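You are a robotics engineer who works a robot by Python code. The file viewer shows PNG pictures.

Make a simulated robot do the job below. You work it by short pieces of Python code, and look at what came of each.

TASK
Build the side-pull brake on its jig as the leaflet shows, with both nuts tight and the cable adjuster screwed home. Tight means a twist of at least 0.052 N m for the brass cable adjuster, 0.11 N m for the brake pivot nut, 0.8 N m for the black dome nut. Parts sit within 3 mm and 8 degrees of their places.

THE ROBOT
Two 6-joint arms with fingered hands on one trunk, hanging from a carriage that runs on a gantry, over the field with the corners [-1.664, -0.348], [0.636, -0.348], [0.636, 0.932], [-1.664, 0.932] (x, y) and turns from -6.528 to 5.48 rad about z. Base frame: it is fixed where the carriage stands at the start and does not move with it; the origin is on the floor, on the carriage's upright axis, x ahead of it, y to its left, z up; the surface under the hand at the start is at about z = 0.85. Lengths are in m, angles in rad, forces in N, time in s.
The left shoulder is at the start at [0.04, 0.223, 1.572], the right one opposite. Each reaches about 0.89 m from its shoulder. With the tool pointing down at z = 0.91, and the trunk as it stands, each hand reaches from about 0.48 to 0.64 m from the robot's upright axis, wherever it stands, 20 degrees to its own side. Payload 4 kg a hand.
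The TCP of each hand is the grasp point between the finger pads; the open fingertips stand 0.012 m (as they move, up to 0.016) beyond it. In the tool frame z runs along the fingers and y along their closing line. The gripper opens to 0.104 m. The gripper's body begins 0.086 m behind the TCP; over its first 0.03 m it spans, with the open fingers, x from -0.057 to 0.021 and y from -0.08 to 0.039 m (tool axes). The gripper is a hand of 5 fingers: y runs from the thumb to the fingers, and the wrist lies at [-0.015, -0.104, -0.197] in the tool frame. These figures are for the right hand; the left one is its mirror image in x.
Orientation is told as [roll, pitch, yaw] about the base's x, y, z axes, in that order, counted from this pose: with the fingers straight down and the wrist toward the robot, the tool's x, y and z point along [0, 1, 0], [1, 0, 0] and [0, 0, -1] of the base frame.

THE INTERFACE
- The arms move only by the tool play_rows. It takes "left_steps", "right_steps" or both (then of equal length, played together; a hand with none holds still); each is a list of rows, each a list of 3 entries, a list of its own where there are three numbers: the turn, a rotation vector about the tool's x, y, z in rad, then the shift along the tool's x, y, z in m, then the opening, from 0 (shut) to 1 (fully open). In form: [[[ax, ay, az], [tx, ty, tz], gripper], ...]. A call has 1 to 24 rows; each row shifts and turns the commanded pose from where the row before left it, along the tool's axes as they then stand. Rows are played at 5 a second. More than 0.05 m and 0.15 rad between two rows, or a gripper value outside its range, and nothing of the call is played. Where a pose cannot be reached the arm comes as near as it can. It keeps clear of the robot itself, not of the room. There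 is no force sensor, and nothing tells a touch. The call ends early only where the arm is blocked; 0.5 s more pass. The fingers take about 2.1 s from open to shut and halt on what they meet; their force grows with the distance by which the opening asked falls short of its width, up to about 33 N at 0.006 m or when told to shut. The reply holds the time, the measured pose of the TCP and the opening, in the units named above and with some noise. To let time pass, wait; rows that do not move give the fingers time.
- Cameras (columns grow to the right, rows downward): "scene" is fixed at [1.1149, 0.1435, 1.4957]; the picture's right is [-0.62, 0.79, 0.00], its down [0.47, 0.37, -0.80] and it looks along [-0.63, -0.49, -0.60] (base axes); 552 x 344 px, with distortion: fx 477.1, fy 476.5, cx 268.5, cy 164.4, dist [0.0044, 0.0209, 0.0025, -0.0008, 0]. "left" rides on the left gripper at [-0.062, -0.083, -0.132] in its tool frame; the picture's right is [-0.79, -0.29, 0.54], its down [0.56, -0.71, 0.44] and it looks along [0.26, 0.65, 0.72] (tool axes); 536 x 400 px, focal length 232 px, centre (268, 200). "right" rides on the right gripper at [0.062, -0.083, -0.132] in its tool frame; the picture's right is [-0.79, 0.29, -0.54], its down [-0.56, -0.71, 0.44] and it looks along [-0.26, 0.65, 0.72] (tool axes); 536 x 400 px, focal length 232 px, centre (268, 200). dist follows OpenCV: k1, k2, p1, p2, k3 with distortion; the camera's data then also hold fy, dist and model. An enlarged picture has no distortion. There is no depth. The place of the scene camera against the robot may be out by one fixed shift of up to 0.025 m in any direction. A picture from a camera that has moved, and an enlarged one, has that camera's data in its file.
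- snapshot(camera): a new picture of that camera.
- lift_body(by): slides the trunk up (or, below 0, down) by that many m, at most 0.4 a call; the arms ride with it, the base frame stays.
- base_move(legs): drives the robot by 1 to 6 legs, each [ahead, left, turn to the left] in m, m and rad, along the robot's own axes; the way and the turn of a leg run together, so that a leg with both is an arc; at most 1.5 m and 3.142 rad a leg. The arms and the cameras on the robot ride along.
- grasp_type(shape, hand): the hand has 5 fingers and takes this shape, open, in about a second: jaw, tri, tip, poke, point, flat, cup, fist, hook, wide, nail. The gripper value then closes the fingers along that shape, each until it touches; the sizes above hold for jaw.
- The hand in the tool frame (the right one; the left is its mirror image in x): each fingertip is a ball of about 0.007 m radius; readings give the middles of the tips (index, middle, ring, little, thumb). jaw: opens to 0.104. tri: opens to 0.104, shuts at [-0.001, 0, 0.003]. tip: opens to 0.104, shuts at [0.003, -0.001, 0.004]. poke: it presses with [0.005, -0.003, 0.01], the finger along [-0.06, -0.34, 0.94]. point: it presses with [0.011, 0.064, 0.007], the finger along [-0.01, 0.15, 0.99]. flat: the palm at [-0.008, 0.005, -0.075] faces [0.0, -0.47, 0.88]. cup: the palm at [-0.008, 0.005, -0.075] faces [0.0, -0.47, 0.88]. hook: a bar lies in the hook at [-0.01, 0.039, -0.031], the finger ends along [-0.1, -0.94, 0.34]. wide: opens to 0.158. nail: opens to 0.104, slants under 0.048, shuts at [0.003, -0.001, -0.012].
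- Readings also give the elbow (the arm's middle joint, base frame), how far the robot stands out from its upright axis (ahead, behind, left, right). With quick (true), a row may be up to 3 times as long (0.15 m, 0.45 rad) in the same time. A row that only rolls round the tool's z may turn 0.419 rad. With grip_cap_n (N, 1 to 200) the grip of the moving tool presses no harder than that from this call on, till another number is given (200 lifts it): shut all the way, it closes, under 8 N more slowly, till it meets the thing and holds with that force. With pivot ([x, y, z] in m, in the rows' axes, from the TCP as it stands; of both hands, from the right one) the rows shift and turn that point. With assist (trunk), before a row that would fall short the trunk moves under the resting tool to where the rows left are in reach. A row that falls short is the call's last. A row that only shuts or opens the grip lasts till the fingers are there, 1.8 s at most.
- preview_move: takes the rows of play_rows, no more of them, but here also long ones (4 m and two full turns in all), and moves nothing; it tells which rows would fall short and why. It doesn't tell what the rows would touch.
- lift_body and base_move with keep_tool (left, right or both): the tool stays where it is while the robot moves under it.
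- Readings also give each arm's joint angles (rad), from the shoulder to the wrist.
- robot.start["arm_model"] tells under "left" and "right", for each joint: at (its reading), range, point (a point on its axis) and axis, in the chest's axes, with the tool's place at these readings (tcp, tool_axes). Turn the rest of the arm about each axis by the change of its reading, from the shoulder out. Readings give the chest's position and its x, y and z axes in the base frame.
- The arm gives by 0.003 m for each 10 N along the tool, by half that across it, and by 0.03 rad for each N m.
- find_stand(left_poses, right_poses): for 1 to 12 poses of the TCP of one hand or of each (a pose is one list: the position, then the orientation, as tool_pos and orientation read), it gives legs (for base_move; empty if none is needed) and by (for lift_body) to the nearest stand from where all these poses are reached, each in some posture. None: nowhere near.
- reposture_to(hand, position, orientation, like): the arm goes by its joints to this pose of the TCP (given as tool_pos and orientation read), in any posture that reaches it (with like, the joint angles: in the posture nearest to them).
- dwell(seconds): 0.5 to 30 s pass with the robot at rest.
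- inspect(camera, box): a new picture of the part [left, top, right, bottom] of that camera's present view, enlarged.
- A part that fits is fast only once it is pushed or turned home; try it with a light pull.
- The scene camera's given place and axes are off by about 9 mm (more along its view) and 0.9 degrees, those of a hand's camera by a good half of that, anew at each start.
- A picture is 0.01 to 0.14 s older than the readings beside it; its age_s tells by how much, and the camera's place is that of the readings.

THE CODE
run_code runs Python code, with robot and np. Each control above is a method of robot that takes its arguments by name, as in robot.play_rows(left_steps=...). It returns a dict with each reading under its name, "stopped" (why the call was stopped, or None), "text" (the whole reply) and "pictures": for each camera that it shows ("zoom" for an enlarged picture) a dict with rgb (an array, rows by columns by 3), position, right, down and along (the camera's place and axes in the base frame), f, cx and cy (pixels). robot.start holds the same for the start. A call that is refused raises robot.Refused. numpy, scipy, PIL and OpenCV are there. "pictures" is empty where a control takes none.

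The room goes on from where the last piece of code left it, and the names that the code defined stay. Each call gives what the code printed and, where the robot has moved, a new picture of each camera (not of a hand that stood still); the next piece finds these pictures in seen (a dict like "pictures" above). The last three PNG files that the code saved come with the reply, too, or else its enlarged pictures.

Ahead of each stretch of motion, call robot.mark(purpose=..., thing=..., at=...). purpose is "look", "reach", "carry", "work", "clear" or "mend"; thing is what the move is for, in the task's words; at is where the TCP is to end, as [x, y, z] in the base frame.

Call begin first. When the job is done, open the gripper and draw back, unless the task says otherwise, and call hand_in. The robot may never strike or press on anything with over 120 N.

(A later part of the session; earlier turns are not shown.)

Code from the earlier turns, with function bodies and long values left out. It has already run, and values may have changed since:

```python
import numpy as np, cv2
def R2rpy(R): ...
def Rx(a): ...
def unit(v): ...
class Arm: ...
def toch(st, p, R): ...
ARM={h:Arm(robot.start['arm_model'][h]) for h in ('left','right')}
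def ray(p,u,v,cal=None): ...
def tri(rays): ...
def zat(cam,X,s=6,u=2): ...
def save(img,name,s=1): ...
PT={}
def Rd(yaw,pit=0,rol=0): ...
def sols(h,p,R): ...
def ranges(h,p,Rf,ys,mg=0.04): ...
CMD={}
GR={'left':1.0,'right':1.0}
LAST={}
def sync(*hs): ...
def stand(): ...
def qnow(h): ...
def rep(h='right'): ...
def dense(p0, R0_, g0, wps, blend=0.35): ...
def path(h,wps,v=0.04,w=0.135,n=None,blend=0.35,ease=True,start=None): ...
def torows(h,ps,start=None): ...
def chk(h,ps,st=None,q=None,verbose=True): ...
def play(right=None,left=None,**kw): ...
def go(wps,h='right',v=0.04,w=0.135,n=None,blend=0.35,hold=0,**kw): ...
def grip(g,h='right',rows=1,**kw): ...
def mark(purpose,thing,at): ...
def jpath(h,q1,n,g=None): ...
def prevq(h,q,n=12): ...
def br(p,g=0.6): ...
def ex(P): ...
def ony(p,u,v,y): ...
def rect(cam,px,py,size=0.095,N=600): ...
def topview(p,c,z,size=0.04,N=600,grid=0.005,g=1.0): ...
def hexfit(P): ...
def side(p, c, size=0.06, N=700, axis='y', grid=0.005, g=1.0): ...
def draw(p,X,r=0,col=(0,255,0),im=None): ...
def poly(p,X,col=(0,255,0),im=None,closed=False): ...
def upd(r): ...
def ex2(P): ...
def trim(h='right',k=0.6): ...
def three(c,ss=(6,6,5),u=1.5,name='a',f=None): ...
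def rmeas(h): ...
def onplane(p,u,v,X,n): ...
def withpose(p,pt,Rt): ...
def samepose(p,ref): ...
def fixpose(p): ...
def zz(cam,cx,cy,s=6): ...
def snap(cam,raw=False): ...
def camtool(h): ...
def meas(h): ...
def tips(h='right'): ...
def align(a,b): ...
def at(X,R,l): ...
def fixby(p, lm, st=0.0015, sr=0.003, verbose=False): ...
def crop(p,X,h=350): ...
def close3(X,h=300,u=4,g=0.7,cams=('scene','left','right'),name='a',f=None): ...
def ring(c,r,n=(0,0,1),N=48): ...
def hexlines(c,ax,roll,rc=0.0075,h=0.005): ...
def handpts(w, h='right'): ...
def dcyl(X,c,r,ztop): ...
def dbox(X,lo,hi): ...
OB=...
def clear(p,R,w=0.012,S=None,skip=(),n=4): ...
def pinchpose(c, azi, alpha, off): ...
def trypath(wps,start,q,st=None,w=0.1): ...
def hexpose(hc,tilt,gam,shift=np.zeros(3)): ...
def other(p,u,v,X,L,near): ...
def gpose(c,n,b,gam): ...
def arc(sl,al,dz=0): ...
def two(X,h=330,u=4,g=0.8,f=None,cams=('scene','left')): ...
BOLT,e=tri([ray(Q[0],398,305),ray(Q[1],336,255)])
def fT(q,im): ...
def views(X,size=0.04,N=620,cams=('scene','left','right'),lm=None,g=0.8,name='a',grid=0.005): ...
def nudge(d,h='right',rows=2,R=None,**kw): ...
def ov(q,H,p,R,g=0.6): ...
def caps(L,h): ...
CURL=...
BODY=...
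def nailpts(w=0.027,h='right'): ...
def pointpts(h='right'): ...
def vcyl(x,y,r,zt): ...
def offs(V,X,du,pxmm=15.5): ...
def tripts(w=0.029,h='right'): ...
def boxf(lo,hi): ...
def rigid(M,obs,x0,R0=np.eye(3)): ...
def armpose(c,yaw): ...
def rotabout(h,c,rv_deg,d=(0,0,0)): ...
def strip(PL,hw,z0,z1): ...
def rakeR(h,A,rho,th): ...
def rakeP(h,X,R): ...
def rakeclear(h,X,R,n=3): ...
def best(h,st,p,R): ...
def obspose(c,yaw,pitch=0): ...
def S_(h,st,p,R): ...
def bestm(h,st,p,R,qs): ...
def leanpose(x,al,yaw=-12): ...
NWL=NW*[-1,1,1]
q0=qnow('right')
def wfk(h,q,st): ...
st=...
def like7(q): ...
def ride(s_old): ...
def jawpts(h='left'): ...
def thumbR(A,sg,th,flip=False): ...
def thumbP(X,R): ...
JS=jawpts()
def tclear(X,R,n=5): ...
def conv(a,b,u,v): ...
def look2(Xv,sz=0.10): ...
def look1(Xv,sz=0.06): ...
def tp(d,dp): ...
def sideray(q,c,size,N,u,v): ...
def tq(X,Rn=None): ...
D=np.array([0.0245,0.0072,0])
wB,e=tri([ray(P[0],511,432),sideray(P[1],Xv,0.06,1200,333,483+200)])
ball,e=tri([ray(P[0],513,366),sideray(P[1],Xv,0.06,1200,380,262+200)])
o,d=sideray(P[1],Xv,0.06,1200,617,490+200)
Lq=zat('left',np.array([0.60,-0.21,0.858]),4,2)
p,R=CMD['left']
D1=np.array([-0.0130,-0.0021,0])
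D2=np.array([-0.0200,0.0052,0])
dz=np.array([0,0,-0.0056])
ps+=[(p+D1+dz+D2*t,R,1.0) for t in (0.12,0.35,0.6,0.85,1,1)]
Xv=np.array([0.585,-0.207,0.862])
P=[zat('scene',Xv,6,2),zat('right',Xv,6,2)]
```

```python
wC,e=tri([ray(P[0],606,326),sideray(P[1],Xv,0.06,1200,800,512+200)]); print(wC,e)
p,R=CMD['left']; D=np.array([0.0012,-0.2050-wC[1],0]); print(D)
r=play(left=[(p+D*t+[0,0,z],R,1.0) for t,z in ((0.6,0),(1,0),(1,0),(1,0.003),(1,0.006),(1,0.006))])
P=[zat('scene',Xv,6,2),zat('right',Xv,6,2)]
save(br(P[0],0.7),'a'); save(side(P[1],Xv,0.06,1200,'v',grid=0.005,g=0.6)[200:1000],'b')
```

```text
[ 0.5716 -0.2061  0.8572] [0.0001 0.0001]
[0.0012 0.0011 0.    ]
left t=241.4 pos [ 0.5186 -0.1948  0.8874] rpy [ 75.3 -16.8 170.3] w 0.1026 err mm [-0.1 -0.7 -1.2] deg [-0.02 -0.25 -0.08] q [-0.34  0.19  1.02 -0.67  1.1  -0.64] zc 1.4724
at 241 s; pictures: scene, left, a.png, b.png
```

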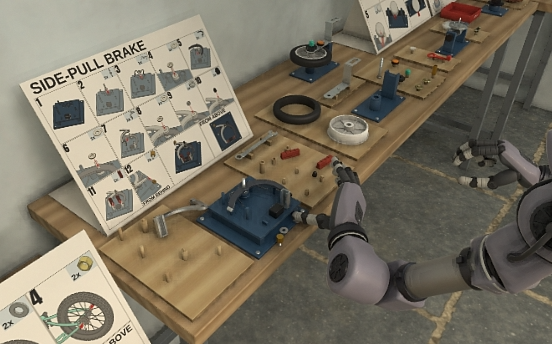

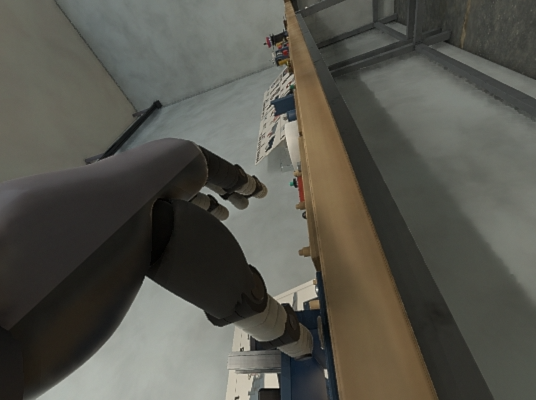

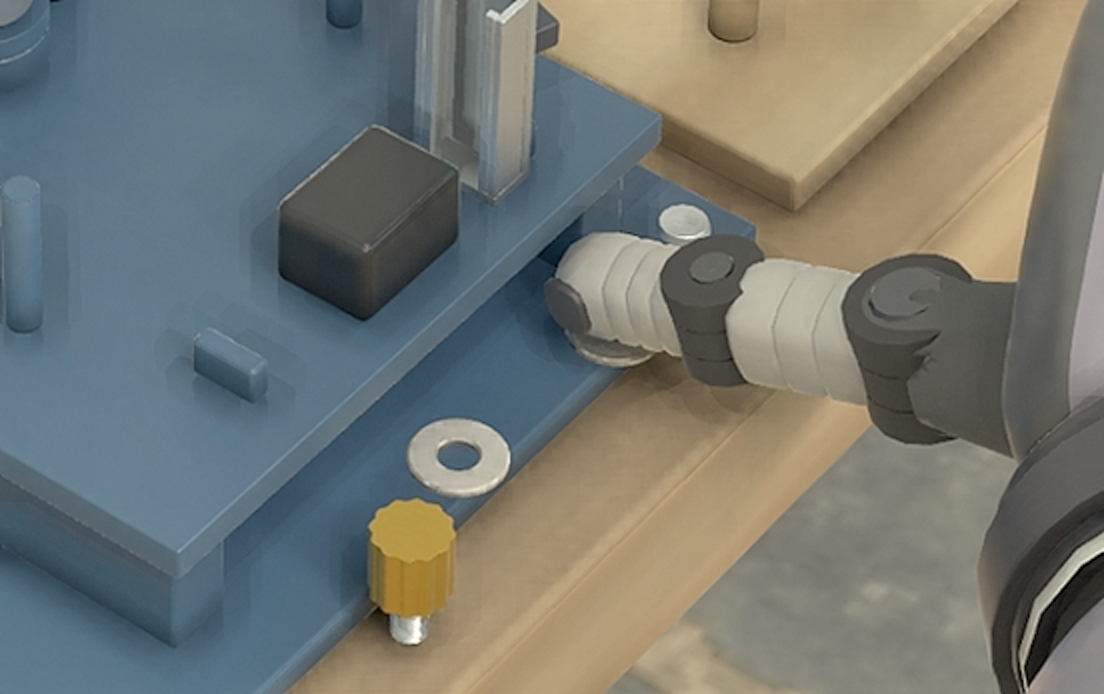

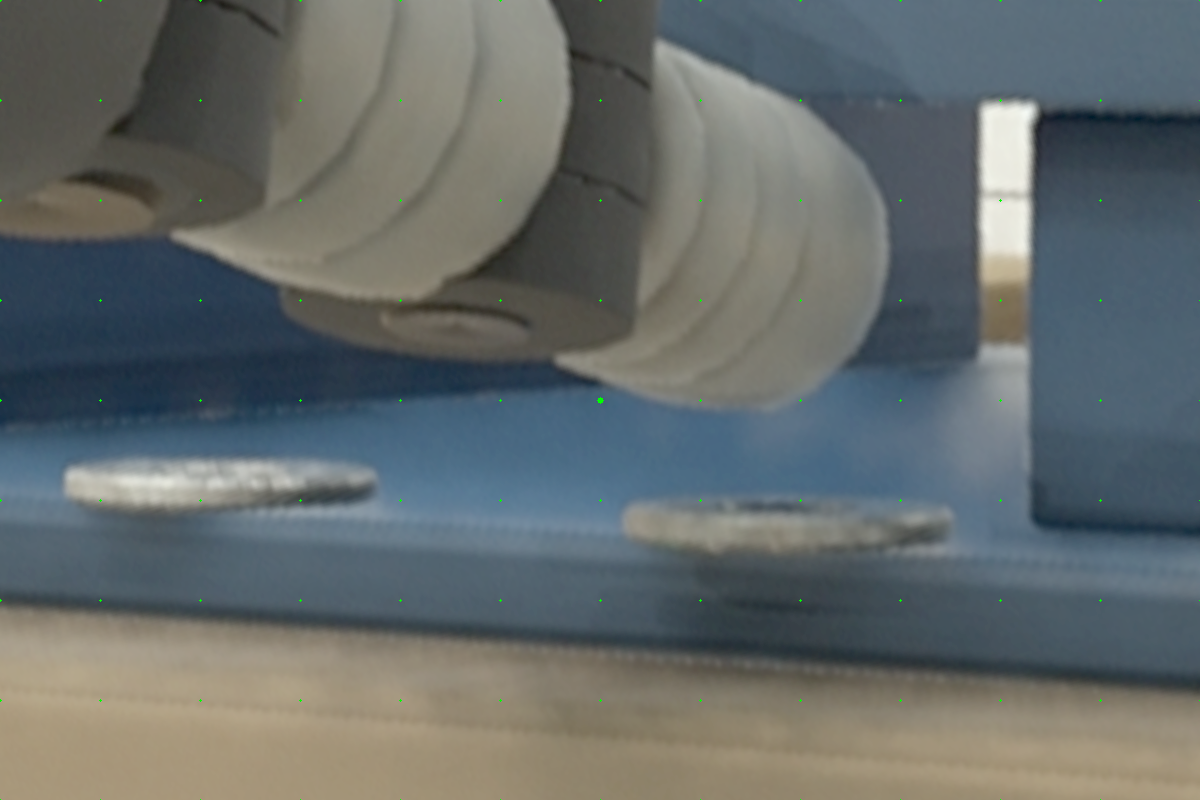

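```python
def nailpts(w=0.027,h='right'):
    w=w*1000; I=np.array([5.2+w*0.13,6.5+w/2,-11.5]); T=np.array([0.4,-8-w/2,-12.7])
    D=I+[1,16,-5.5]; Pp=D+[1.5,13,-22]; T1=T+[-2.4,-22.3,-7]; T2=T1+[4,-4,-34]
    return caps([(I,D,6.5,8,4),(D,Pp,8,9,5),(Pp,(11,30,-83),9,10,5),(T,T1,7.5,9.3,5),(T1,T2,9.5,10.5,5),(T2,(4,-35,-100),12,17,4)]+CURL+BODY,h)
OB['base']=boxf([0.537,-0.354,0.84],[0.689,-0.2014,0.856]); OB['rivet']=vcyl(0.5445,-0.2099,0.0037,0.8585)
OB['plate']=boxf([0.55,-0.3395,0.877],[0.671,-0.212,0.8827])
wC,e=tri([ray(P[0],615,329),sideray(P[1],Xv,0.06,1200,788,508+200)]); print(wC,e)
for yaw in (8,11,14,17):
    Rp=Rd(yaw); pp_=at(np.r_[wC[:2],0.8568],Rp,NWL)
    print(yaw,clear(pp_,Rp,S=nailpts(0.019,'left'),n=4,skip=('base',)),clear(pp_,Rp,S=nailpts(0.009,'left'),n=2,skip=('base',)),[round(float(m),2) for m,q in best('left',stand(),pp_,Rp)])
Rp=Rd(13); pp_=at(np.r_[wC[:2],0.8568],Rp,NWL); ph_=pp_+[0,0.03,0.085]
qh=best('left',stand(),ph_,Rp)[0][1]; print(qnow('left'),qh.round(2))
st=stand(); q0=qnow('left')
for t in np.linspace(0,1,11):
    p,R=wfk('left',q0+(qh-q0)*t,st); X=p+JS[:,:3]@R.T; print(p.round(3),X.min(0).round(2),X.max(0).round(2),np.degrees(R2rpy(R)).round())
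```

```text
[ 0.5713 -0.2046  0.8574] [0. 0.]
8 [(-0.8, 'plate', 6), (0.7, 'rivet', 15), (5.3, 'rails', 14), (5.9, 'boards', 19)] [(-0.2, 'plate', 6), (1.8, 'rivet', 16)] [0.25, 0.02]
11 [(0.3, 'rivet', 15), (1.3, 'plate', 6), (4.5, 'rails', 15), (5.9, 'boards', 19)] [(1.4, 'rivet', 16), (1.6, 'plate', 6)] [0.24, 0.02]
14 [(-0.0, 'rivet', 15), (3.4, 'rails', 15), (3.5, 'plate', 6), (6.0, 'boards', 19)] [(1.1, 'rivet', 16), (2.9, 'plate', 17)] [0.22, 0.02]
17 [(-0.2, 'rivet', 15), (2.4, 'rails', 15), (3.4, 'plate', 16), (6.1, 'boards', 19)] [(0.9, 'rivet', 16), (2.1, 'plate', 17)] [0.2, 0.03]
Traceback (most recent call last):
  File "code177", line 12, in <module>
    qh=best('left',stand(),ph_,Rp)[0][1]; print(qnow('left'),qh.round(2))
       ~~~~~~~~~~~~~~~~~~~~~~~~~~~^^^
IndexError: list index out of range
at 241 s; pictures: none, as the robot has not moved
```

```python
Rp=Rd(12.5); pp_=at(np.r_[wC[:2],0.8568],Rp,NWL)
st=stand(); q0=qnow('left')
for d,R in (([0,0,0],Rp),([0,0.01,0.04],Rp),([0,0.02,0.06],Rp),([0,0.03,0.085],Rp),([0,0.03,0.06],Rx(np.radians(-15))@Rp),([0,0.04,0.06],Rx(np.radians(-25))@Rp),([0,0.03,0.06],Rx(np.radians(-15))@Rd(0))):
    print(d,ARM['left'].ik(*toch(st,pp_+d,R),np.array([0.0,0.07,1.5,2.6,1.77,-1.22]),it=40))
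pb_=at(BOLT+[0,0,0.015],Rd(0),NWL)
for y in (12,0,-15,-30): print('bolt',y,ARM['left'].ik(*toch(st,at(BOLT+[0,0,0.015],Rd(y),NWL),Rd(y)),np.array([0.0,0.07,1.5,2.6,1.77,-1.22]),it=40))
```

```text
[0, 0, 0] (array([-0.0118,  0.0866,  1.5323,  2.6309,  1.7745, -1.2034]), np.float64(1.7340205121233258e-07))
[0, 0.01, 0.04] (array([-0.0615,  0.0938,  1.7168,  2.6211,  1.8944, -1.2679]), np.float64(1.3460682208882952e-08))
[0, 0.02, 0.06] (array([-0.0945,  0.0956,  1.816 ,  2.6109,  1.9536, -1.3003]), np.float64(3.382025013052357e-08))
[0, 0.03, 0.085] (array([-0.1235,  0.098 ,  1.927 ,  2.595 ,  2.0071, -1.3431]), np.float64(0.00694180606853363))
[0, 0.03, 0.06] (array([-0.2678,  0.062 ,  1.9618,  2.5612,  1.721 , -1.1336]), np.float64(6.984463254404339e-09))
[0, 0.04, 0.06] (array([-0.3881,  0.0256,  2.0232,  2.4951,  1.5297, -1.007 ]), np.float64(5.577245249350897e-07))
[0, 0.03, 0.06] (array([-0.3315,  0.0427,  1.9996,  2.4975,  1.5742, -1.3005]), np.float64(4.671788773523168e-08))
bolt 12 (array([ 0.2324,  0.2151,  1.4922,  2.7174,  1.9297, -1.3461]), np.float64(1.0586975976649128e-06))
bolt 0 (array([ 0.1668,  0.2221,  1.5812,  2.7073,  1.8335, -1.5167]), np.float64(2.8203199352296102e-06))
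bolt -15 (array([ 0.0885,  0.2509,  1.6715,  2.7444,  1.6975, -1.7121]), np.float64(4.807499531834278e-08))
bolt -30 (array([ 0.0178,  0.303 ,  1.7352,  2.8311,  1.5493, -1.8937]), np.float64(9.551576157117887e-06))
at 241 s; pictures: none, as the robot has not moved
```

```python
def jrows(h,qs,n,g0=None,g1=None,bump=(0,0,0),start=None):
    st=stand(); q0=qnow(h) if start is None else start[0]; c0=CMD[h][0] if start is None else start[1]
    Q=np.array([q0]+list(qs)); s=np.r_[0,np.cumsum(np.abs(np.diff(Q,axis=0)).max(1))]; s/=s[-1]
    dp=c0-wfk(h,q0,st)[0]; out=[]; g0=GR[h] if g0 is None else g0; g1=g0 if g1 is None else g1
    for t in np.linspace(0,1,n+1)[1:]:
        t=t*t*(3-2*t)*0.5+0.5*t; q=np.array([np.interp(t,s,Q[:,j]) for j in range(6)])
        p,R=wfk(h,q,st); out.append((p+dp*(1-t)+np.array(bump)*np.sin(np.pi*t),R,g0+(g1-g0)*min(1,t*1.4)))
    return out
def maxstep(h,ps,start=None):
    rw=torows(h,ps) if start is None else torows(h,ps,start=start)
    return round(max(np.linalg.norm(x[0]) for x in rw),3),round(max(np.linalg.norm(x[1]) for x in rw),3)
p,R=CMD['left']; pb0=p+[-0.003,0.04,0.025]
qb0=ARM['left'].ik(*toch(st,pb0,R),qnow('left'),it=30)[0]
Rh_=Rx(np.radians(-12))@Rp; ph_=pp_+[0,0.025,0.05]; qh=ARM['left'].ik(*toch(st,ph_,Rh_),np.array([0.0,0.07,1.5,2.6,1.77,-1.22]),it=40)[0]
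for bump in ((0,0,0),(0,0.03,0.06)):
    ps=jrows('left',[qh],24,1.0,0.19,bump,start=(qb0,pb0))
    print(maxstep('left',ps,(pb0,R)),[clear(a,b,S=nailpts(0.104*min(g,0.5),'left'),n=1)[0][:2] for a,b,g in ps]); chk('left',ps,q=qb0)
    print(np.array([a for a,b,g in ps])[::3].round(3))
```

```text
(np.float64(0.183), np.float64(0.031)) [(54.2, 'darkarm'), (45.7, 'holderR'), (42.0, 'holderR'), (48.9, 'holderR'), (64.2, 'holderR'), (82.1, 'table'), (78.2, 'table'), (74.3, 'table'), (70.1, 'holderR'), (65.3, 'holderR'), (57.2, 'holderR'), (52.3, 'holderR'), (50.8, 'holderR'), (52.5, 'holderR'), (56.8, 'holderR'), (63.5, 'holderR'), (59.7, 'plate'), (46.1, 'plate'), (37.8, 'adj'), (34.6, 'adj'), (34.7, 'holderR'), (31.0, 'darkarm'), (33.4, 'darkarm'), (36.9, 'darkarm')]
left rows 24 maxerr 0.0000 margin 0.24 maxdq 0.17 min|q6| 1.06 qend [-0.22  0.07  1.9   2.58  1.75 -1.15]
[[ 0.522 -0.166  0.929]
 [ 0.561 -0.205  0.99 ]
 [ 0.629 -0.229  1.049]
 [ 0.709 -0.226  1.069]
 [ 0.761 -0.205  1.037]
 [ 0.754 -0.186  0.974]
 [ 0.693 -0.177  0.921]
 [ 0.615 -0.176  0.901]]
(np.float64(0.183), np.float64(0.035)) [(57.1, 'darkarm'), (53.2, 'holderR'), (57.6, 'holderR'), (71.9, 'holderR'), (92.7, 'holderR'), (116.2, 'holderR'), (119.3, 'holderR'), (118.3, 'holderR'), (118.1, 'holderR'), (115.6, 'holderR'), (114.9, 'holderR'), (115.1, 'holderR'), (115.5, 'holderR'), (115.8, 'holderR'), (115.9, 'holderR'), (116.2, 'holderR'), (105.0, 'plate'), (85.7, 'plate'), (69.3, 'adj'), (57.1, 'block'), (42.9, 'holderR'), (37.7, 'holderR'), (36.3, 'darkarm'), (36.9, 'darkarm')]
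left rows 24 maxerr 0.0000 margin 0.24 maxdq 0.17 min|q6| 1.05 qend [-0.22  0.07  1.9   2.58  1.75 -1.15]
[[ 0.522 -0.164  0.934]
 [ 0.561 -0.194  1.013]
 [ 0.629 -0.208  1.091]
 [ 0.709 -0.198  1.126]
 [ 0.761 -0.175  1.096]
 [ 0.754 -0.161  1.022]
 [ 0.693 -0.163  0.95 ]
 [ 0.615 -0.171  0.911]]
at 241 s; pictures: none, as the robot has not moved
```

```python
n=32
pj=jrows('left',[qh],n,1.0,0.19,(0,0,0),start=(qb0,pb0))
for k in (0.0,0.3,0.5):
    ts=np.linspace(0,1,n+1)[1:]; ts=ts*ts*(3-2*ts)*0.5+0.5*ts
    ps=[((pb0+(ph_-pb0)*t+np.array([0.0,0.03,0.05])*np.sin(np.pi*t))*(1-k)+a*k,b,g) for (a,b,g),t in zip(pj,ts)]
    print(k,maxstep('left',ps,(pb0,R)),min(clear(a,b,S=nailpts(0.104*min(g,0.5),'left'),n=1)[0][:2] for a,b,g in ps)); e,m,dq,qe,Q=chk('left',ps,q=qb0); print(Q[::4].round(2))
```

```text
0.0 (np.float64(0.137), np.float64(0.006)) (36.9, 'darkarm')
left rows 32 maxerr 0.1403 margin 0.00 maxdq 0.16 min|q6| 1.09 qend [-0.22  0.07  1.9   2.58  1.75 -1.15]
[[-0.5   0.17  1.2  -0.61  1.09 -0.67]
 [-0.44  0.06  1.05 -0.36  1.33 -0.81]
 [-0.32 -0.07  0.82 -0.09  1.65 -0.85]
 [-0.18 -0.18  0.71  0.27  1.88 -0.76]
 [-0.18 -0.18  1.01  0.64  1.79 -0.7 ]
 [-0.24 -0.18  1.43  1.04  1.59 -0.82]
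 [-0.26 -0.18  1.75  1.58  1.54 -1.06]
 [-0.24 -0.11  1.89  2.2   1.68 -1.18]]
0.3 (np.float64(0.137), np.float64(0.01)) (36.9, 'darkarm')
left rows 32 maxerr 0.0613 margin 0.00 maxdq 0.14 min|q6| 1.08 qend [-0.22  0.07  1.9   2.58  1.75 -1.15]
[[-0.5   0.17  1.21 -0.61  1.08 -0.66]
 [-0.46  0.09  1.13 -0.35  1.26 -0.77]
 [-0.38 -0.02  1.05 -0.05  1.5  -0.8 ]
 [-0.3  -0.13  1.06  0.31  1.65 -0.76]
 [-0.27 -0.18  1.25  0.72  1.63 -0.75]
 [-0.27 -0.18  1.53  1.18  1.54 -0.88]
 [-0.26 -0.18  1.77  1.72  1.57 -1.08]
 [-0.24 -0.06  1.88  2.25  1.69 -1.17]]
0.5 (np.float64(0.137), np.float64(0.014)) (36.3, 'darkarm')
left rows 32 maxerr 0.0058 margin 0.00 maxdq 0.13 min|q6| 1.07 qend [-0.22  0.07  1.9   2.58  1.75 -1.15]
[[-0.5   0.18  1.22 -0.6   1.07 -0.65]
 [-0.47  0.11  1.19 -0.34  1.22 -0.74]
 [-0.41  0.03  1.16 -0.01  1.41 -0.78]
 [-0.34 -0.07  1.21  0.37  1.53 -0.77]
 [-0.3  -0.15  1.37  0.8   1.54 -0.8 ]
 [-0.28 -0.18  1.6   1.29  1.52 -0.92]
 [-0.27 -0.13  1.78  1.81  1.58 -1.08]
 [-0.24 -0.02  1.88  2.29  1.7  -1.15]]
at 241 s; pictures: none, as the robot has not moved
```

```python
k=0.72
ps=[((pb0+(ph_-pb0)*t+np.array([0.0,0.03,0.05])*np.sin(np.pi*t))*(1-k)+a*k,b,g) for (a,b,g),t in zip(pj,ts)]
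p,R=CMD['left']
pre=[(p+(pb0-p)*np.array([t,t,t*t]),R,1.0) for t in (0.25,0.6,0.9)]
A_=pre+[(a,b,1.0) for a,b,g in ps[:13]]
B_=[(a,b,max(0.19,1-0.07*(i+1))) for i,(a,b,g) in enumerate(ps[13:])]
OFL=np.array([0.0,0.0,0.0])
pf=pp_+[0,0.003,0.012]
B_+=path('left',[(pp_+[0,0.008,0.028],Rx(np.radians(-4))@Rp,0.19),(pf,Rp,0.19)],start=(ph_,Rh_,0.19),n=4,ease=False)
print(len(A_),len(B_)); chk('left',A_+B_)
print(min(clear(a,b,S=JS,n=1)[0][:2] for a,b,g in A_),[clear(a,b,S=nailpts(0.104*min(g,0.5),'left'),n=1)[0][:2] for a,b,g in B_][-9:], maxstep('left',A_+B_))
```

```text
16 23
left rows 39 maxerr 0.0000 margin 0.11 maxdq 0.13 min|q6| 1.06 qend [-0.03  0.09  1.59  2.63  1.81 -1.22]
(9.0, 'plate') [(34.5, 'darkarm'), (33.9, 'darkarm'), (34.6, 'darkarm'), (35.1, 'darkarm'), (36.9, 'darkarm'), (29.2, 'plate'), (18.5, 'plate'), (8.2, 'plate'), (1.9, 'plate')] (np.float64(0.137), np.float64(0.018))
at 241 s; pictures: none, as the robot has not moved
```

```python
mark('reach','washer',pp_)
r=play(left=A_)
r=upd(robot.grasp_type(shape='nail',hand='left')); GR['left']=1.0
B_[-1]=(pp_+[0,0.005,0.014],Rp,0.19)
r=play(left=B_+B_[-1:],grip_cap_n=5)
print(LAST['left_fingertips'])
Xv=np.r_[wC[:2],0.866]
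P=[zat('scene',Xv,6,2),zat('right',Xv,6,2),zat('left',Xv,4,2)]
save(br(P[0],0.7),'a'); save(side(P[1],Xv,0.08,1200,'v',grid=0.005,g=0.6)[100:1000],'b'); save(br(P[2],0.7),'c')
```

```text
left t=244.9 pos [ 0.6563 -0.2022  1.0365] rpy [ 112.5  -75.6 -168.8] w 0.1023 err mm [-0.3 -0.9 -1.2] deg [0.08 0.04 0.17] q [-0.37  0.02  1.34  0.46  1.42 -0.79] zc 1.4724
left t=251.1 pos [ 0.5717 -0.197   0.8645] rpy [ 0.   0.1 12.5] w 0.0265 err mm [-0.7 -1.7 -0.8] deg [0.02 0.06 0.01] q [-0.03  0.09  1.59  2.63  1.81 -1.23] zc 1.4724
[[-0.0073, 0.0175, -0.0117], [0.0097, -0.0043, -0.0477], [0.0257, -0.0071, -0.056], [0.0421, -0.0098, -0.0628], [-0.0011, -0.0226, -0.0126]]
at 251 s; pictures: scene, left, a.png, b.png, c.png
```

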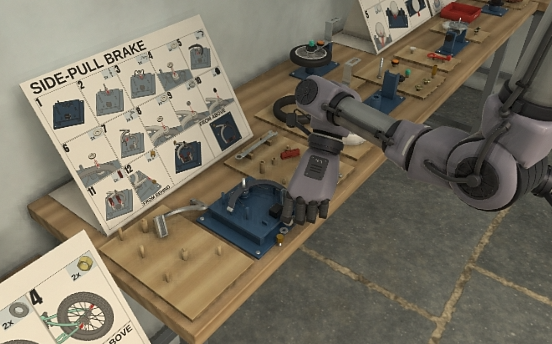

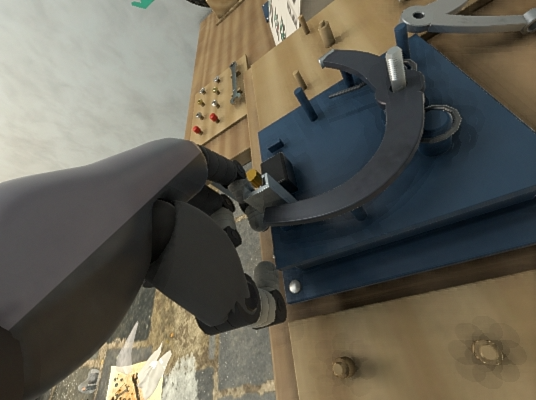

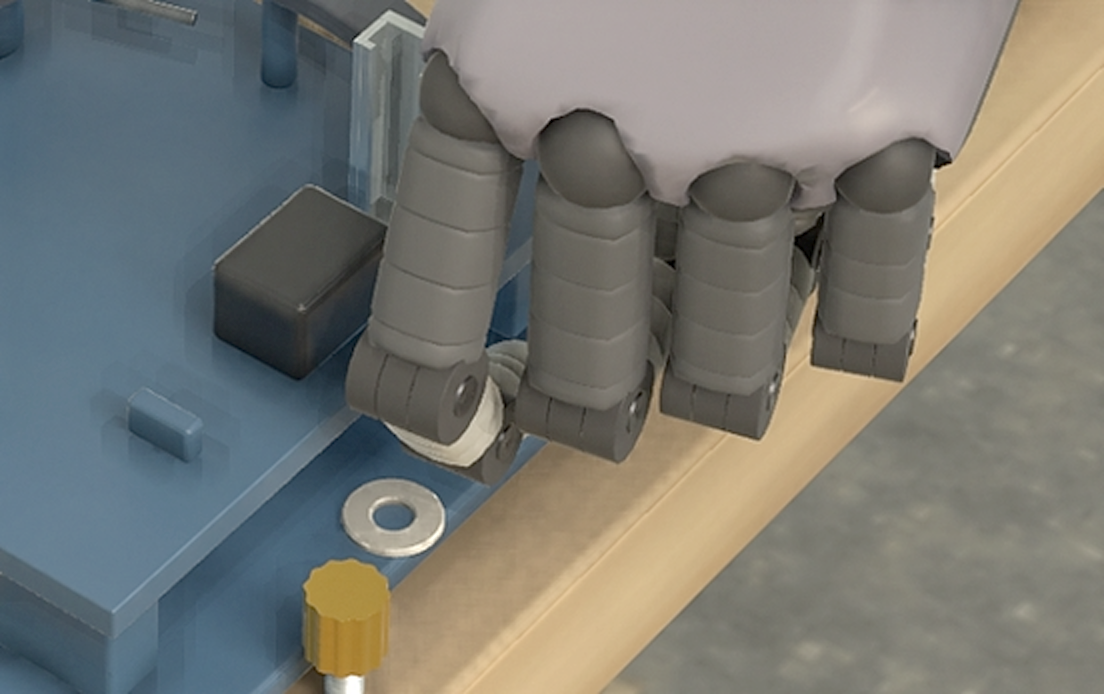

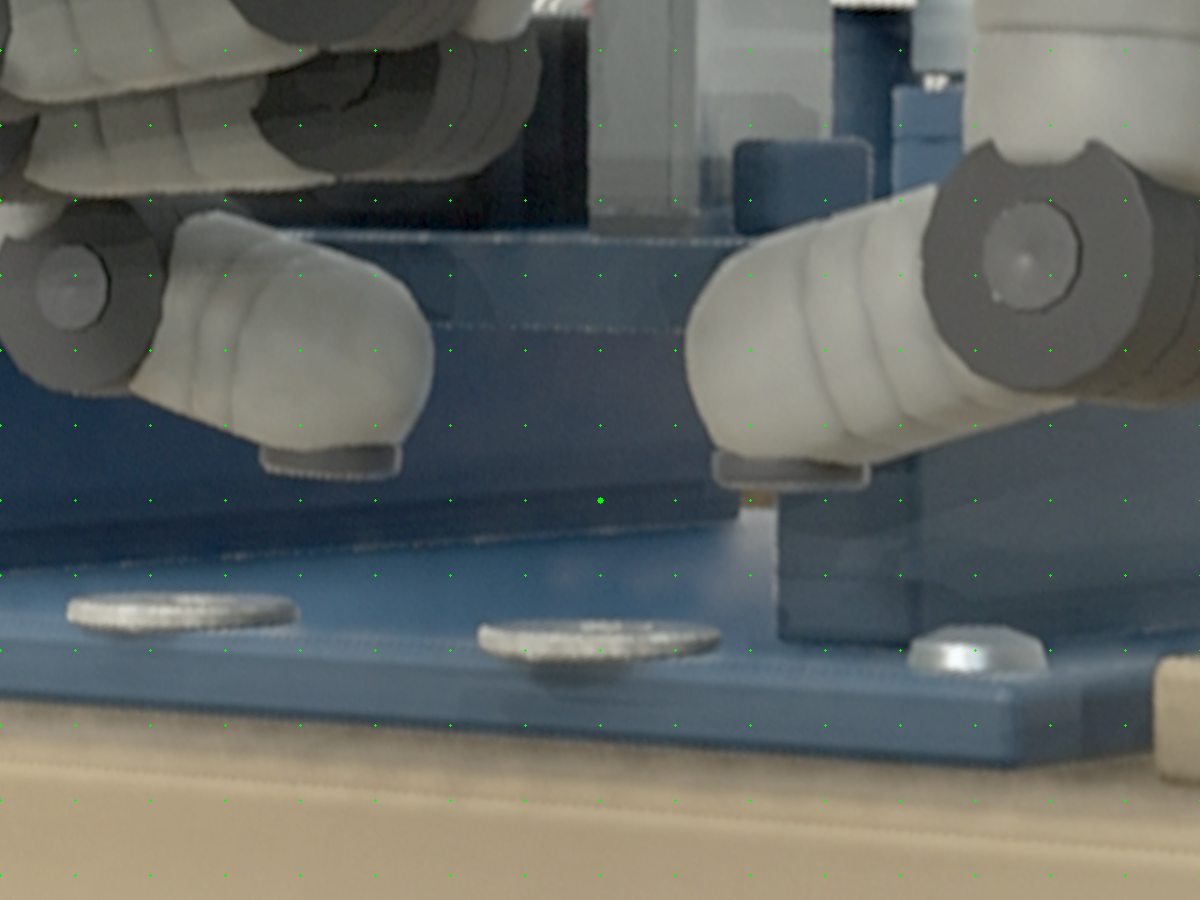

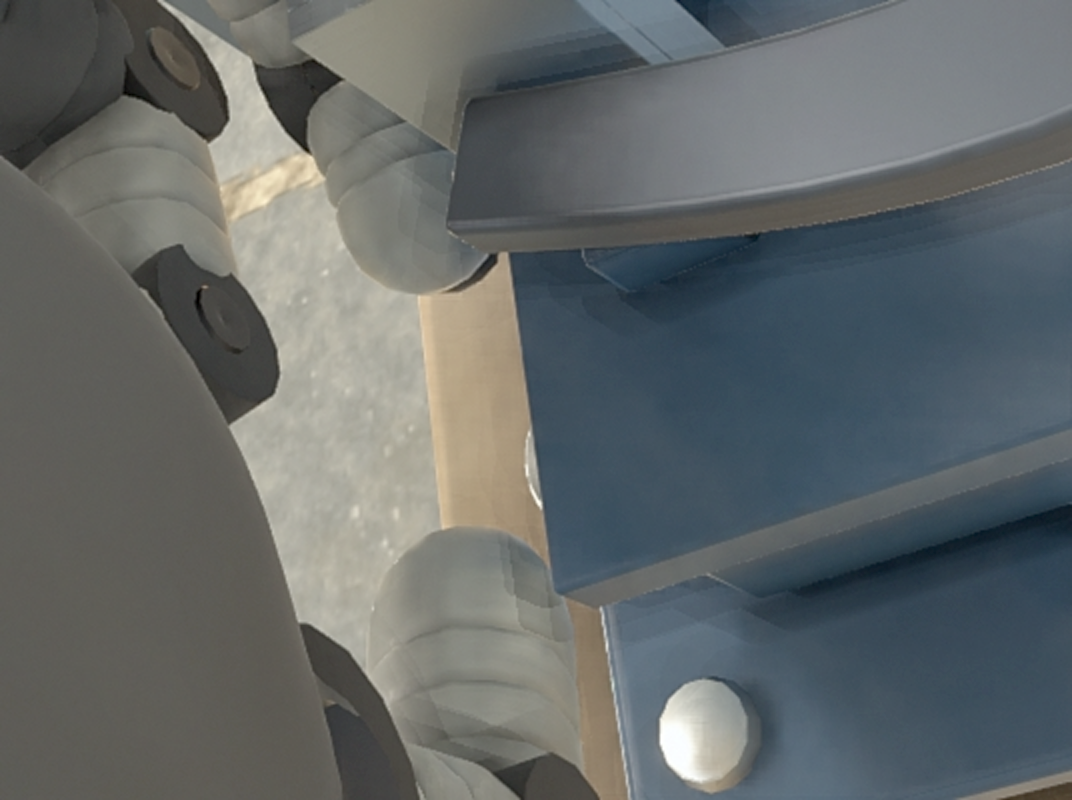

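```python
Lf_=fixby(P[2],[(708,732,'rivFR'),(560,596,'topFR')],st=0.002,verbose=True)
ib,e=tri([ray(Lf_,415,213),sideray(P[1],Xv,0.08,1200,335,355+100)]); tb,e2=tri([ray(Lf_,470,625),sideray(P[1],Xv,0.08,1200,795,352+100)])
print(ib,e,tb,e2); p,R=CMD['left']; print('pred',p+R@np.array(LAST['left_fingertips'][0]),p+R@np.array(LAST['left_fingertips'][4]))
dip,e=tri([ray(P[0],505,442),sideray(P[1],Xv,0.08,1200,72,287+100)]); print('DIP disc',dip,e,(R.T@(dip-p)*1000).round(1))
for nm,b,uv in (('index nail',ib,(332,478)),('thumb nail',tb,(792,490))):
    o,d=sideray(P[1],Xv,0.08,1200,uv[0],uv[1]+100); s=((b-o)@unit(d*[1,1,0])-0.004)/(d@unit(d*[1,1,0])); print(nm,o+d*s)
o,d=sideray(P[1],Xv,0.08,1200,599,660+100); s=((wC-o)@unit(d*[1,1,0])-0.008)/(d@unit(d*[1,1,0])); print('washer bottom',o+d*s)
```

```text
fix [ 0.0011  0.0003 -0.0002  0.0013  0.0006  0.0011] [-0.2  0.3  0.2 -0.4]
[ 0.5897 -0.1989  0.8755] [0.0001 0.0001] [ 0.5522 -0.2004  0.8764] [0.0001 0.0001]
pred [ 0.5911 -0.1986  0.877 ] [ 0.5506 -0.2012  0.8779]
DIP disc [ 0.6051 -0.1898  0.88  ] [0.0001 0.0001] [ -1.8  33.1 -14.7]
index nail [ 0.5872 -0.1957  0.8673]
thumb nail [ 0.5501 -0.197   0.8677]
washer bottom [ 0.5665 -0.1982  0.856 ]
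at 251 s; pictures: none, as the robot has not moved
```

```python
p,R=CMD['left']
ps=[(p+np.array(d)*0.001,R,0.19) for d in ([0.2,-2,-4],[0.3,-3.8,-8],[0.3,-4.4,-11],[0.3,-4.4,-11.7],[0.3,-4.4,-11.7])]
r=play(left=ps); print(LAST['left_fingertips'])
Xv=np.r_[wC[:2],0.862]
P=[zat('scene',Xv,6,2),zat('right',Xv,6,2),zat('left',Xv,4,2)]
save(br(P[0],0.7),'a'); save(side(P[1],Xv,0.06,1200,'v',grid=0.005,g=0.6)[200:1000],'b'); save(br(P[2],0.7),'c')
```

```text
left t=252.4 pos [ 0.5723 -0.1996  0.8534] rpy [ 0.   0.  12.5] w 0.0203 err mm [-0.4  0.1 -0.2] deg [ 0.03  0.04 -0.02] q [-0.01  0.09  1.54  2.64  1.78 -1.21] zc 1.4724
[[-0.0065, 0.0157, -0.0116], [0.0103, -0.0024, -0.0474], [0.0258, -0.0077, -0.0551], [0.0415, -0.0101, -0.0605], [-0.0012, -0.0183, -0.0126]]
at 252 s; pictures: scene, left, a.png, b.png, c.png
```

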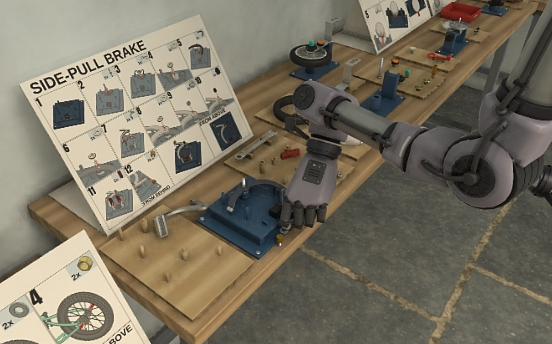

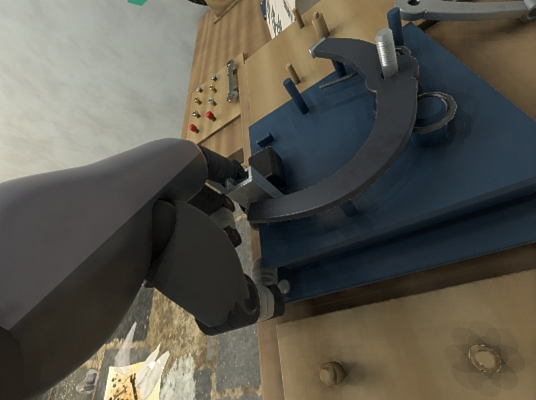

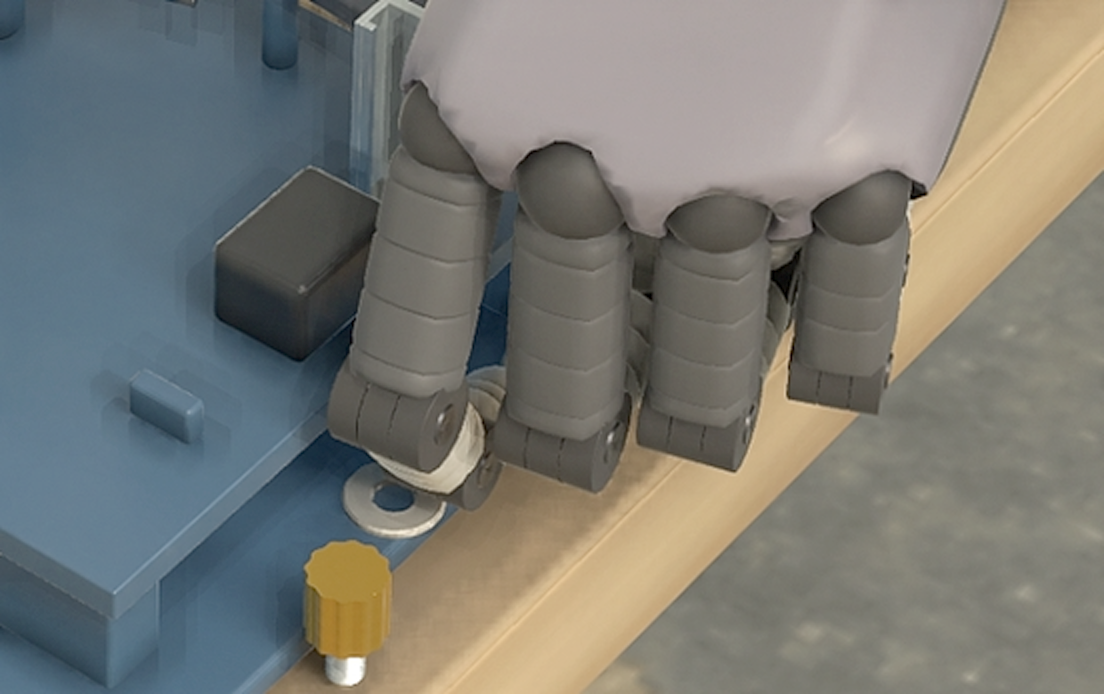

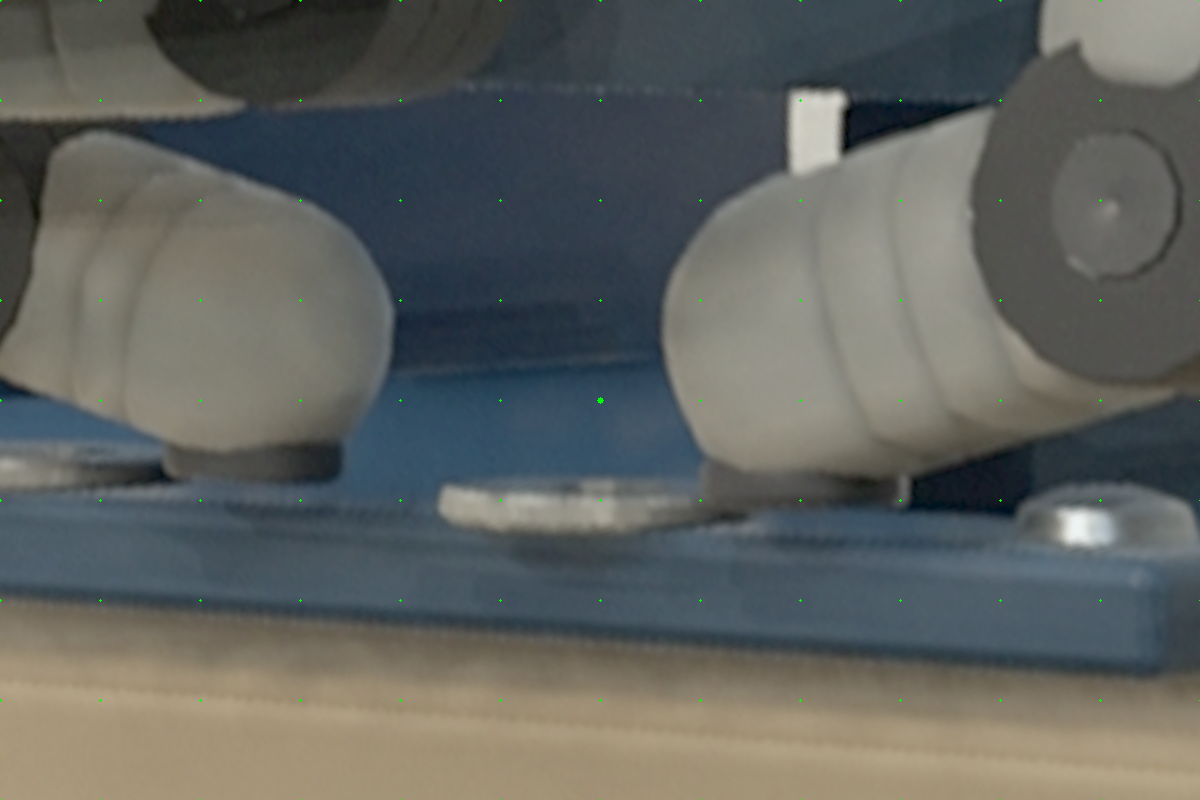

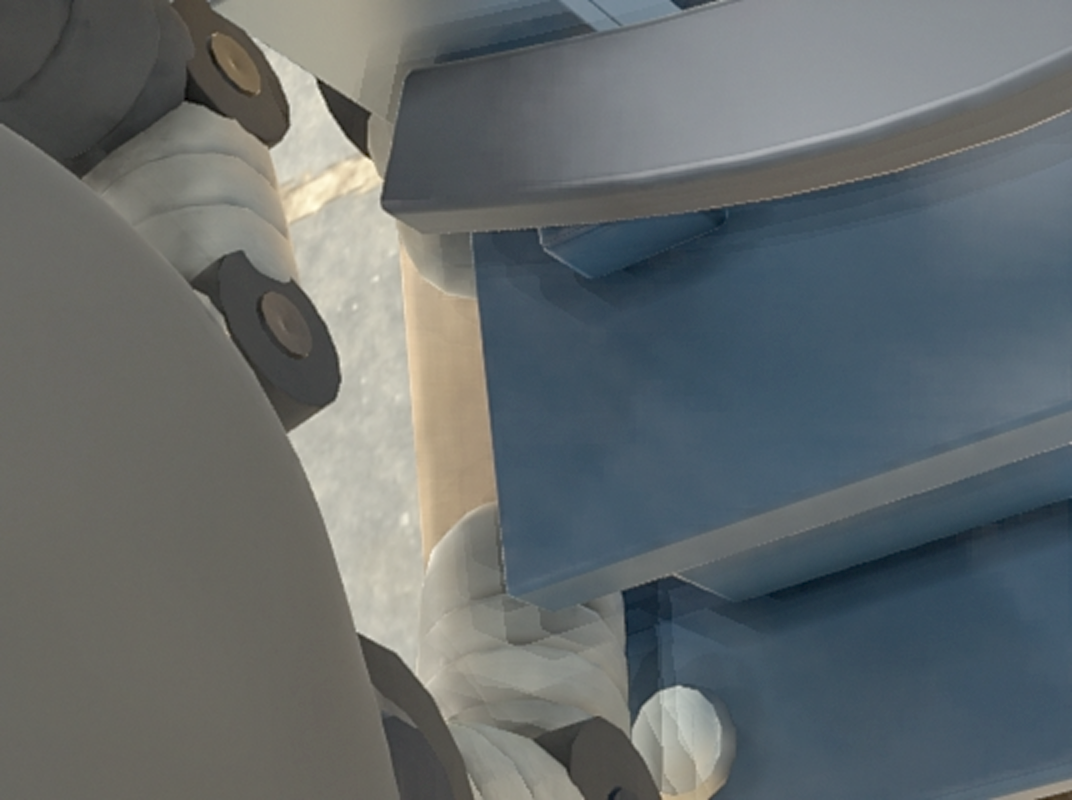

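```python
sv=side(P[1],Xv,0.10,1500,'v',grid=0.005,g=0.6)[250:1000]; save(sv,'a')
Lf_=fixby(P[2],[(683,741,'rivFR'),(508,595,'topFR')],st=0.002,verbose=True)
tb,e2=tri([ray(Lf_,520,603),sideray(P[1],Xv,0.06,1200,808,325+200)]); print('thumb',tb,e2)
ib,e2=tri([ray(Lf_,462,220),sideray(P[1],Xv,0.06,1200,262,322+200)]); print('index',ib,e2)
save(crop(P[0],np.array([0.605,-0.2,0.872]),130)['rgb'],'b',4)
```

```text
fix [ 0.0014  0.0002 -0.0004  0.002   0.0007  0.0003] [-0.5  0.3  0.4 -0.3]
thumb [ 0.5561 -0.202   0.8661] [0.0005 0.0005]
index [ 0.5904 -0.2006  0.8657] [0.0005 0.0005]
at 252 s; pictures: a.png, b.png
```

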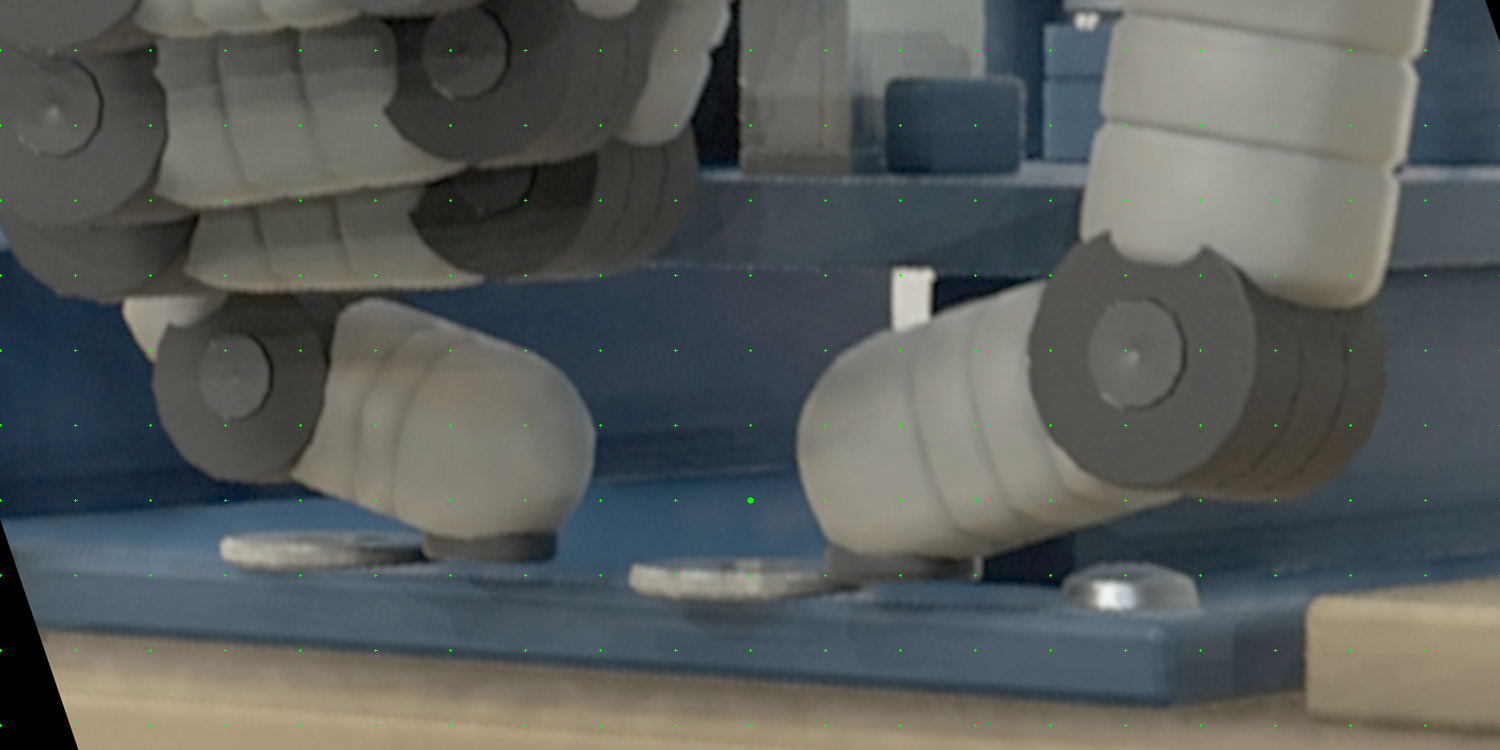

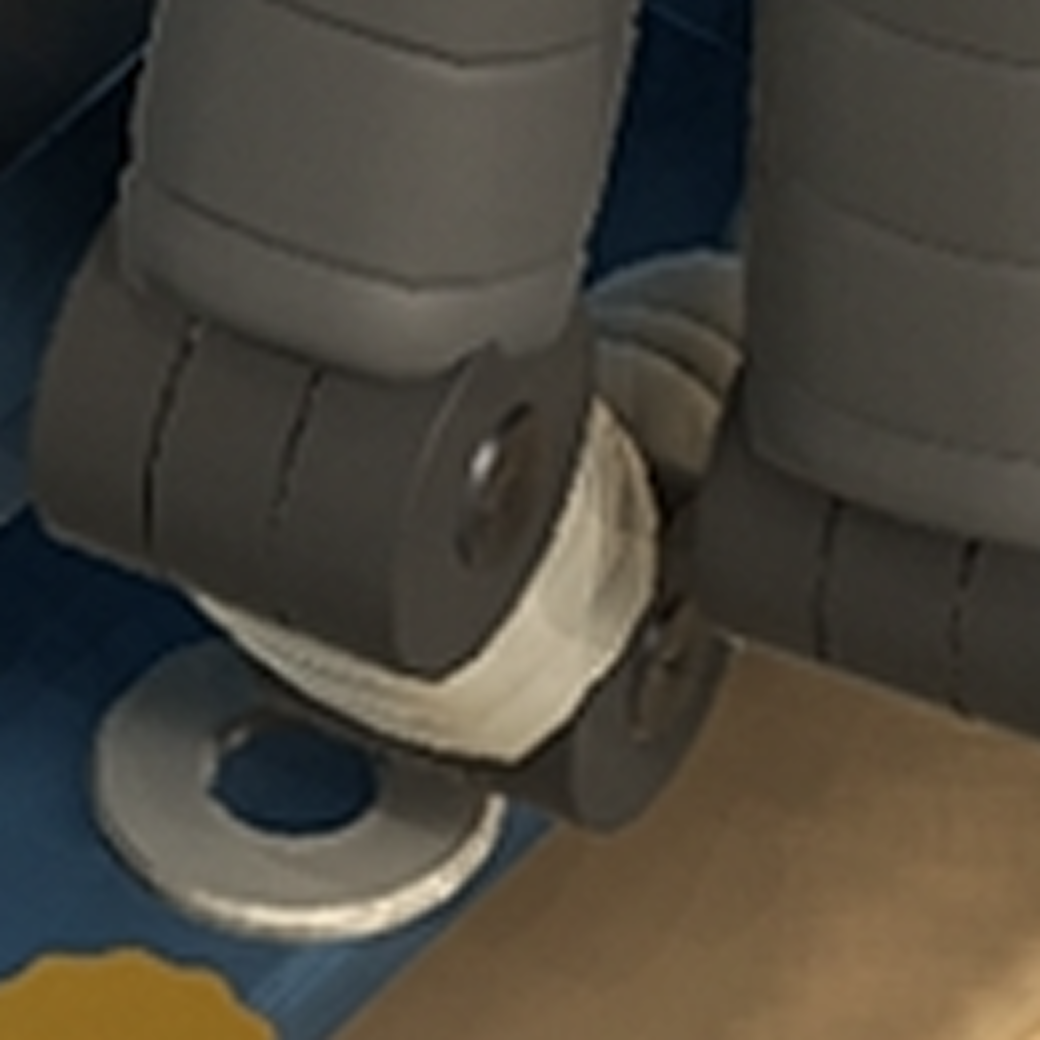

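```python
import inspect as _i
WC=np.array([0.5713,-0.2046,0.857])
V=views(WC+[0,0,0.004],size=0.06,N=620)
print(list(OB.keys())); print(PT)
```

```text
['pinA', 'pinB', 'pinC', 'pinD', 'postL', 'postR', 'boss', 'plate', 'base', 'rails', 'block', 'table', 'boards', 'adj', 'leaflet', 'silver', 'bolt', 'peg1', 'peg2', 'peg3', 'peg4', 'peg5', 'dome', 'nut', 'stopR', 'stopL', 'holderR', 'darkarm', 'rivet']
{'adjtop': array([ 0.6387, -0.1936,  0.873 ]), 'b2FR': array([ 0.7007, -0.2015,  0.8572]), 'bolttop': array([ 0.5008, -0.3459,  0.9237]), 'brdFL': array([ 0.5255, -0.2014,  0.8574]), 'darkhole': array([ 0.7701, -0.2981,  0.8834]), 'disc': array([ 0.406 , -0.3488,  0.8749]), 'hexsock': array([ 0.6053, -0.3057,  0.8945]), 'nut': array([ 0.4088, -0.2101,  0.8636]), 'peg1': array([ 0.5011, -0.2308,  0.872 ]), 'peg2': array([ 0.4462, -0.231 ,  0.8726]), 'peg3': array([ 0.3911, -0.2312,  0.872 ]), 'peg4': array([ 0.5007, -0.2876,  0.8718]), 'peg5': array([ 0.4557, -0.2882,  0.8717]), 'pinA': array([ 0.6452, -0.3227,  0.91  ]), 'pinB': array([ 0.6571, -0.2916,  0.9031]), 'pinC': array([ 0.6483, -0.2608,  0.9098]), 'pinD': array([ 0.5627, -0.2659,  0.9029]), 'postL': array([ 0.6261, -0.3097,  0.9016]), 'postR': array([ 0.5845, -0.3099,  0.9015]), 'ring': array([ 0.5056, -0.4063,  0.8756]), 'rivBL': array([ 0.6808, -0.3465,  0.8582]), 'rivFL': array([ 0.6812, -0.2096,  0.8581]), 'rivFR': array([ 0.5445, -0.2099,  0.8582]), 'topBL': array([ 0.6703, -0.3396,  0.8827]), 'topBR': array([ 0.5498, -0.3392,  0.8828]), 'topFL': array([ 0.6712, -0.2117,  0.8827]), 'topFR': array([ 0.5501, -0.2125,  0.8826]), 'tube': array([ 0.461 , -0.3455,  0.872 ]), 'washer': array([ 0.4912, -0.2376,  0.8603]), 'rivBR': array([ 0.5446, -0.3468,  0.8582]), 'silhole': array([ 0.6781, -0.3452,  0.8888]), 'itip1':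 array([ 0.5228, -0.3454,  0.9375]), 'ttip1': array([ 0.4823, -0.3384,  0.938 ]), 'washA': array([ 0.4897, -0.2387,  0.8589]), 'peg1s': array([ 0.5007, -0.2312,  0.872 ]), 'BOLT': array([ 0.6056, -0.3057,  0.9274])}
at 252 s; pictures: a.png
```

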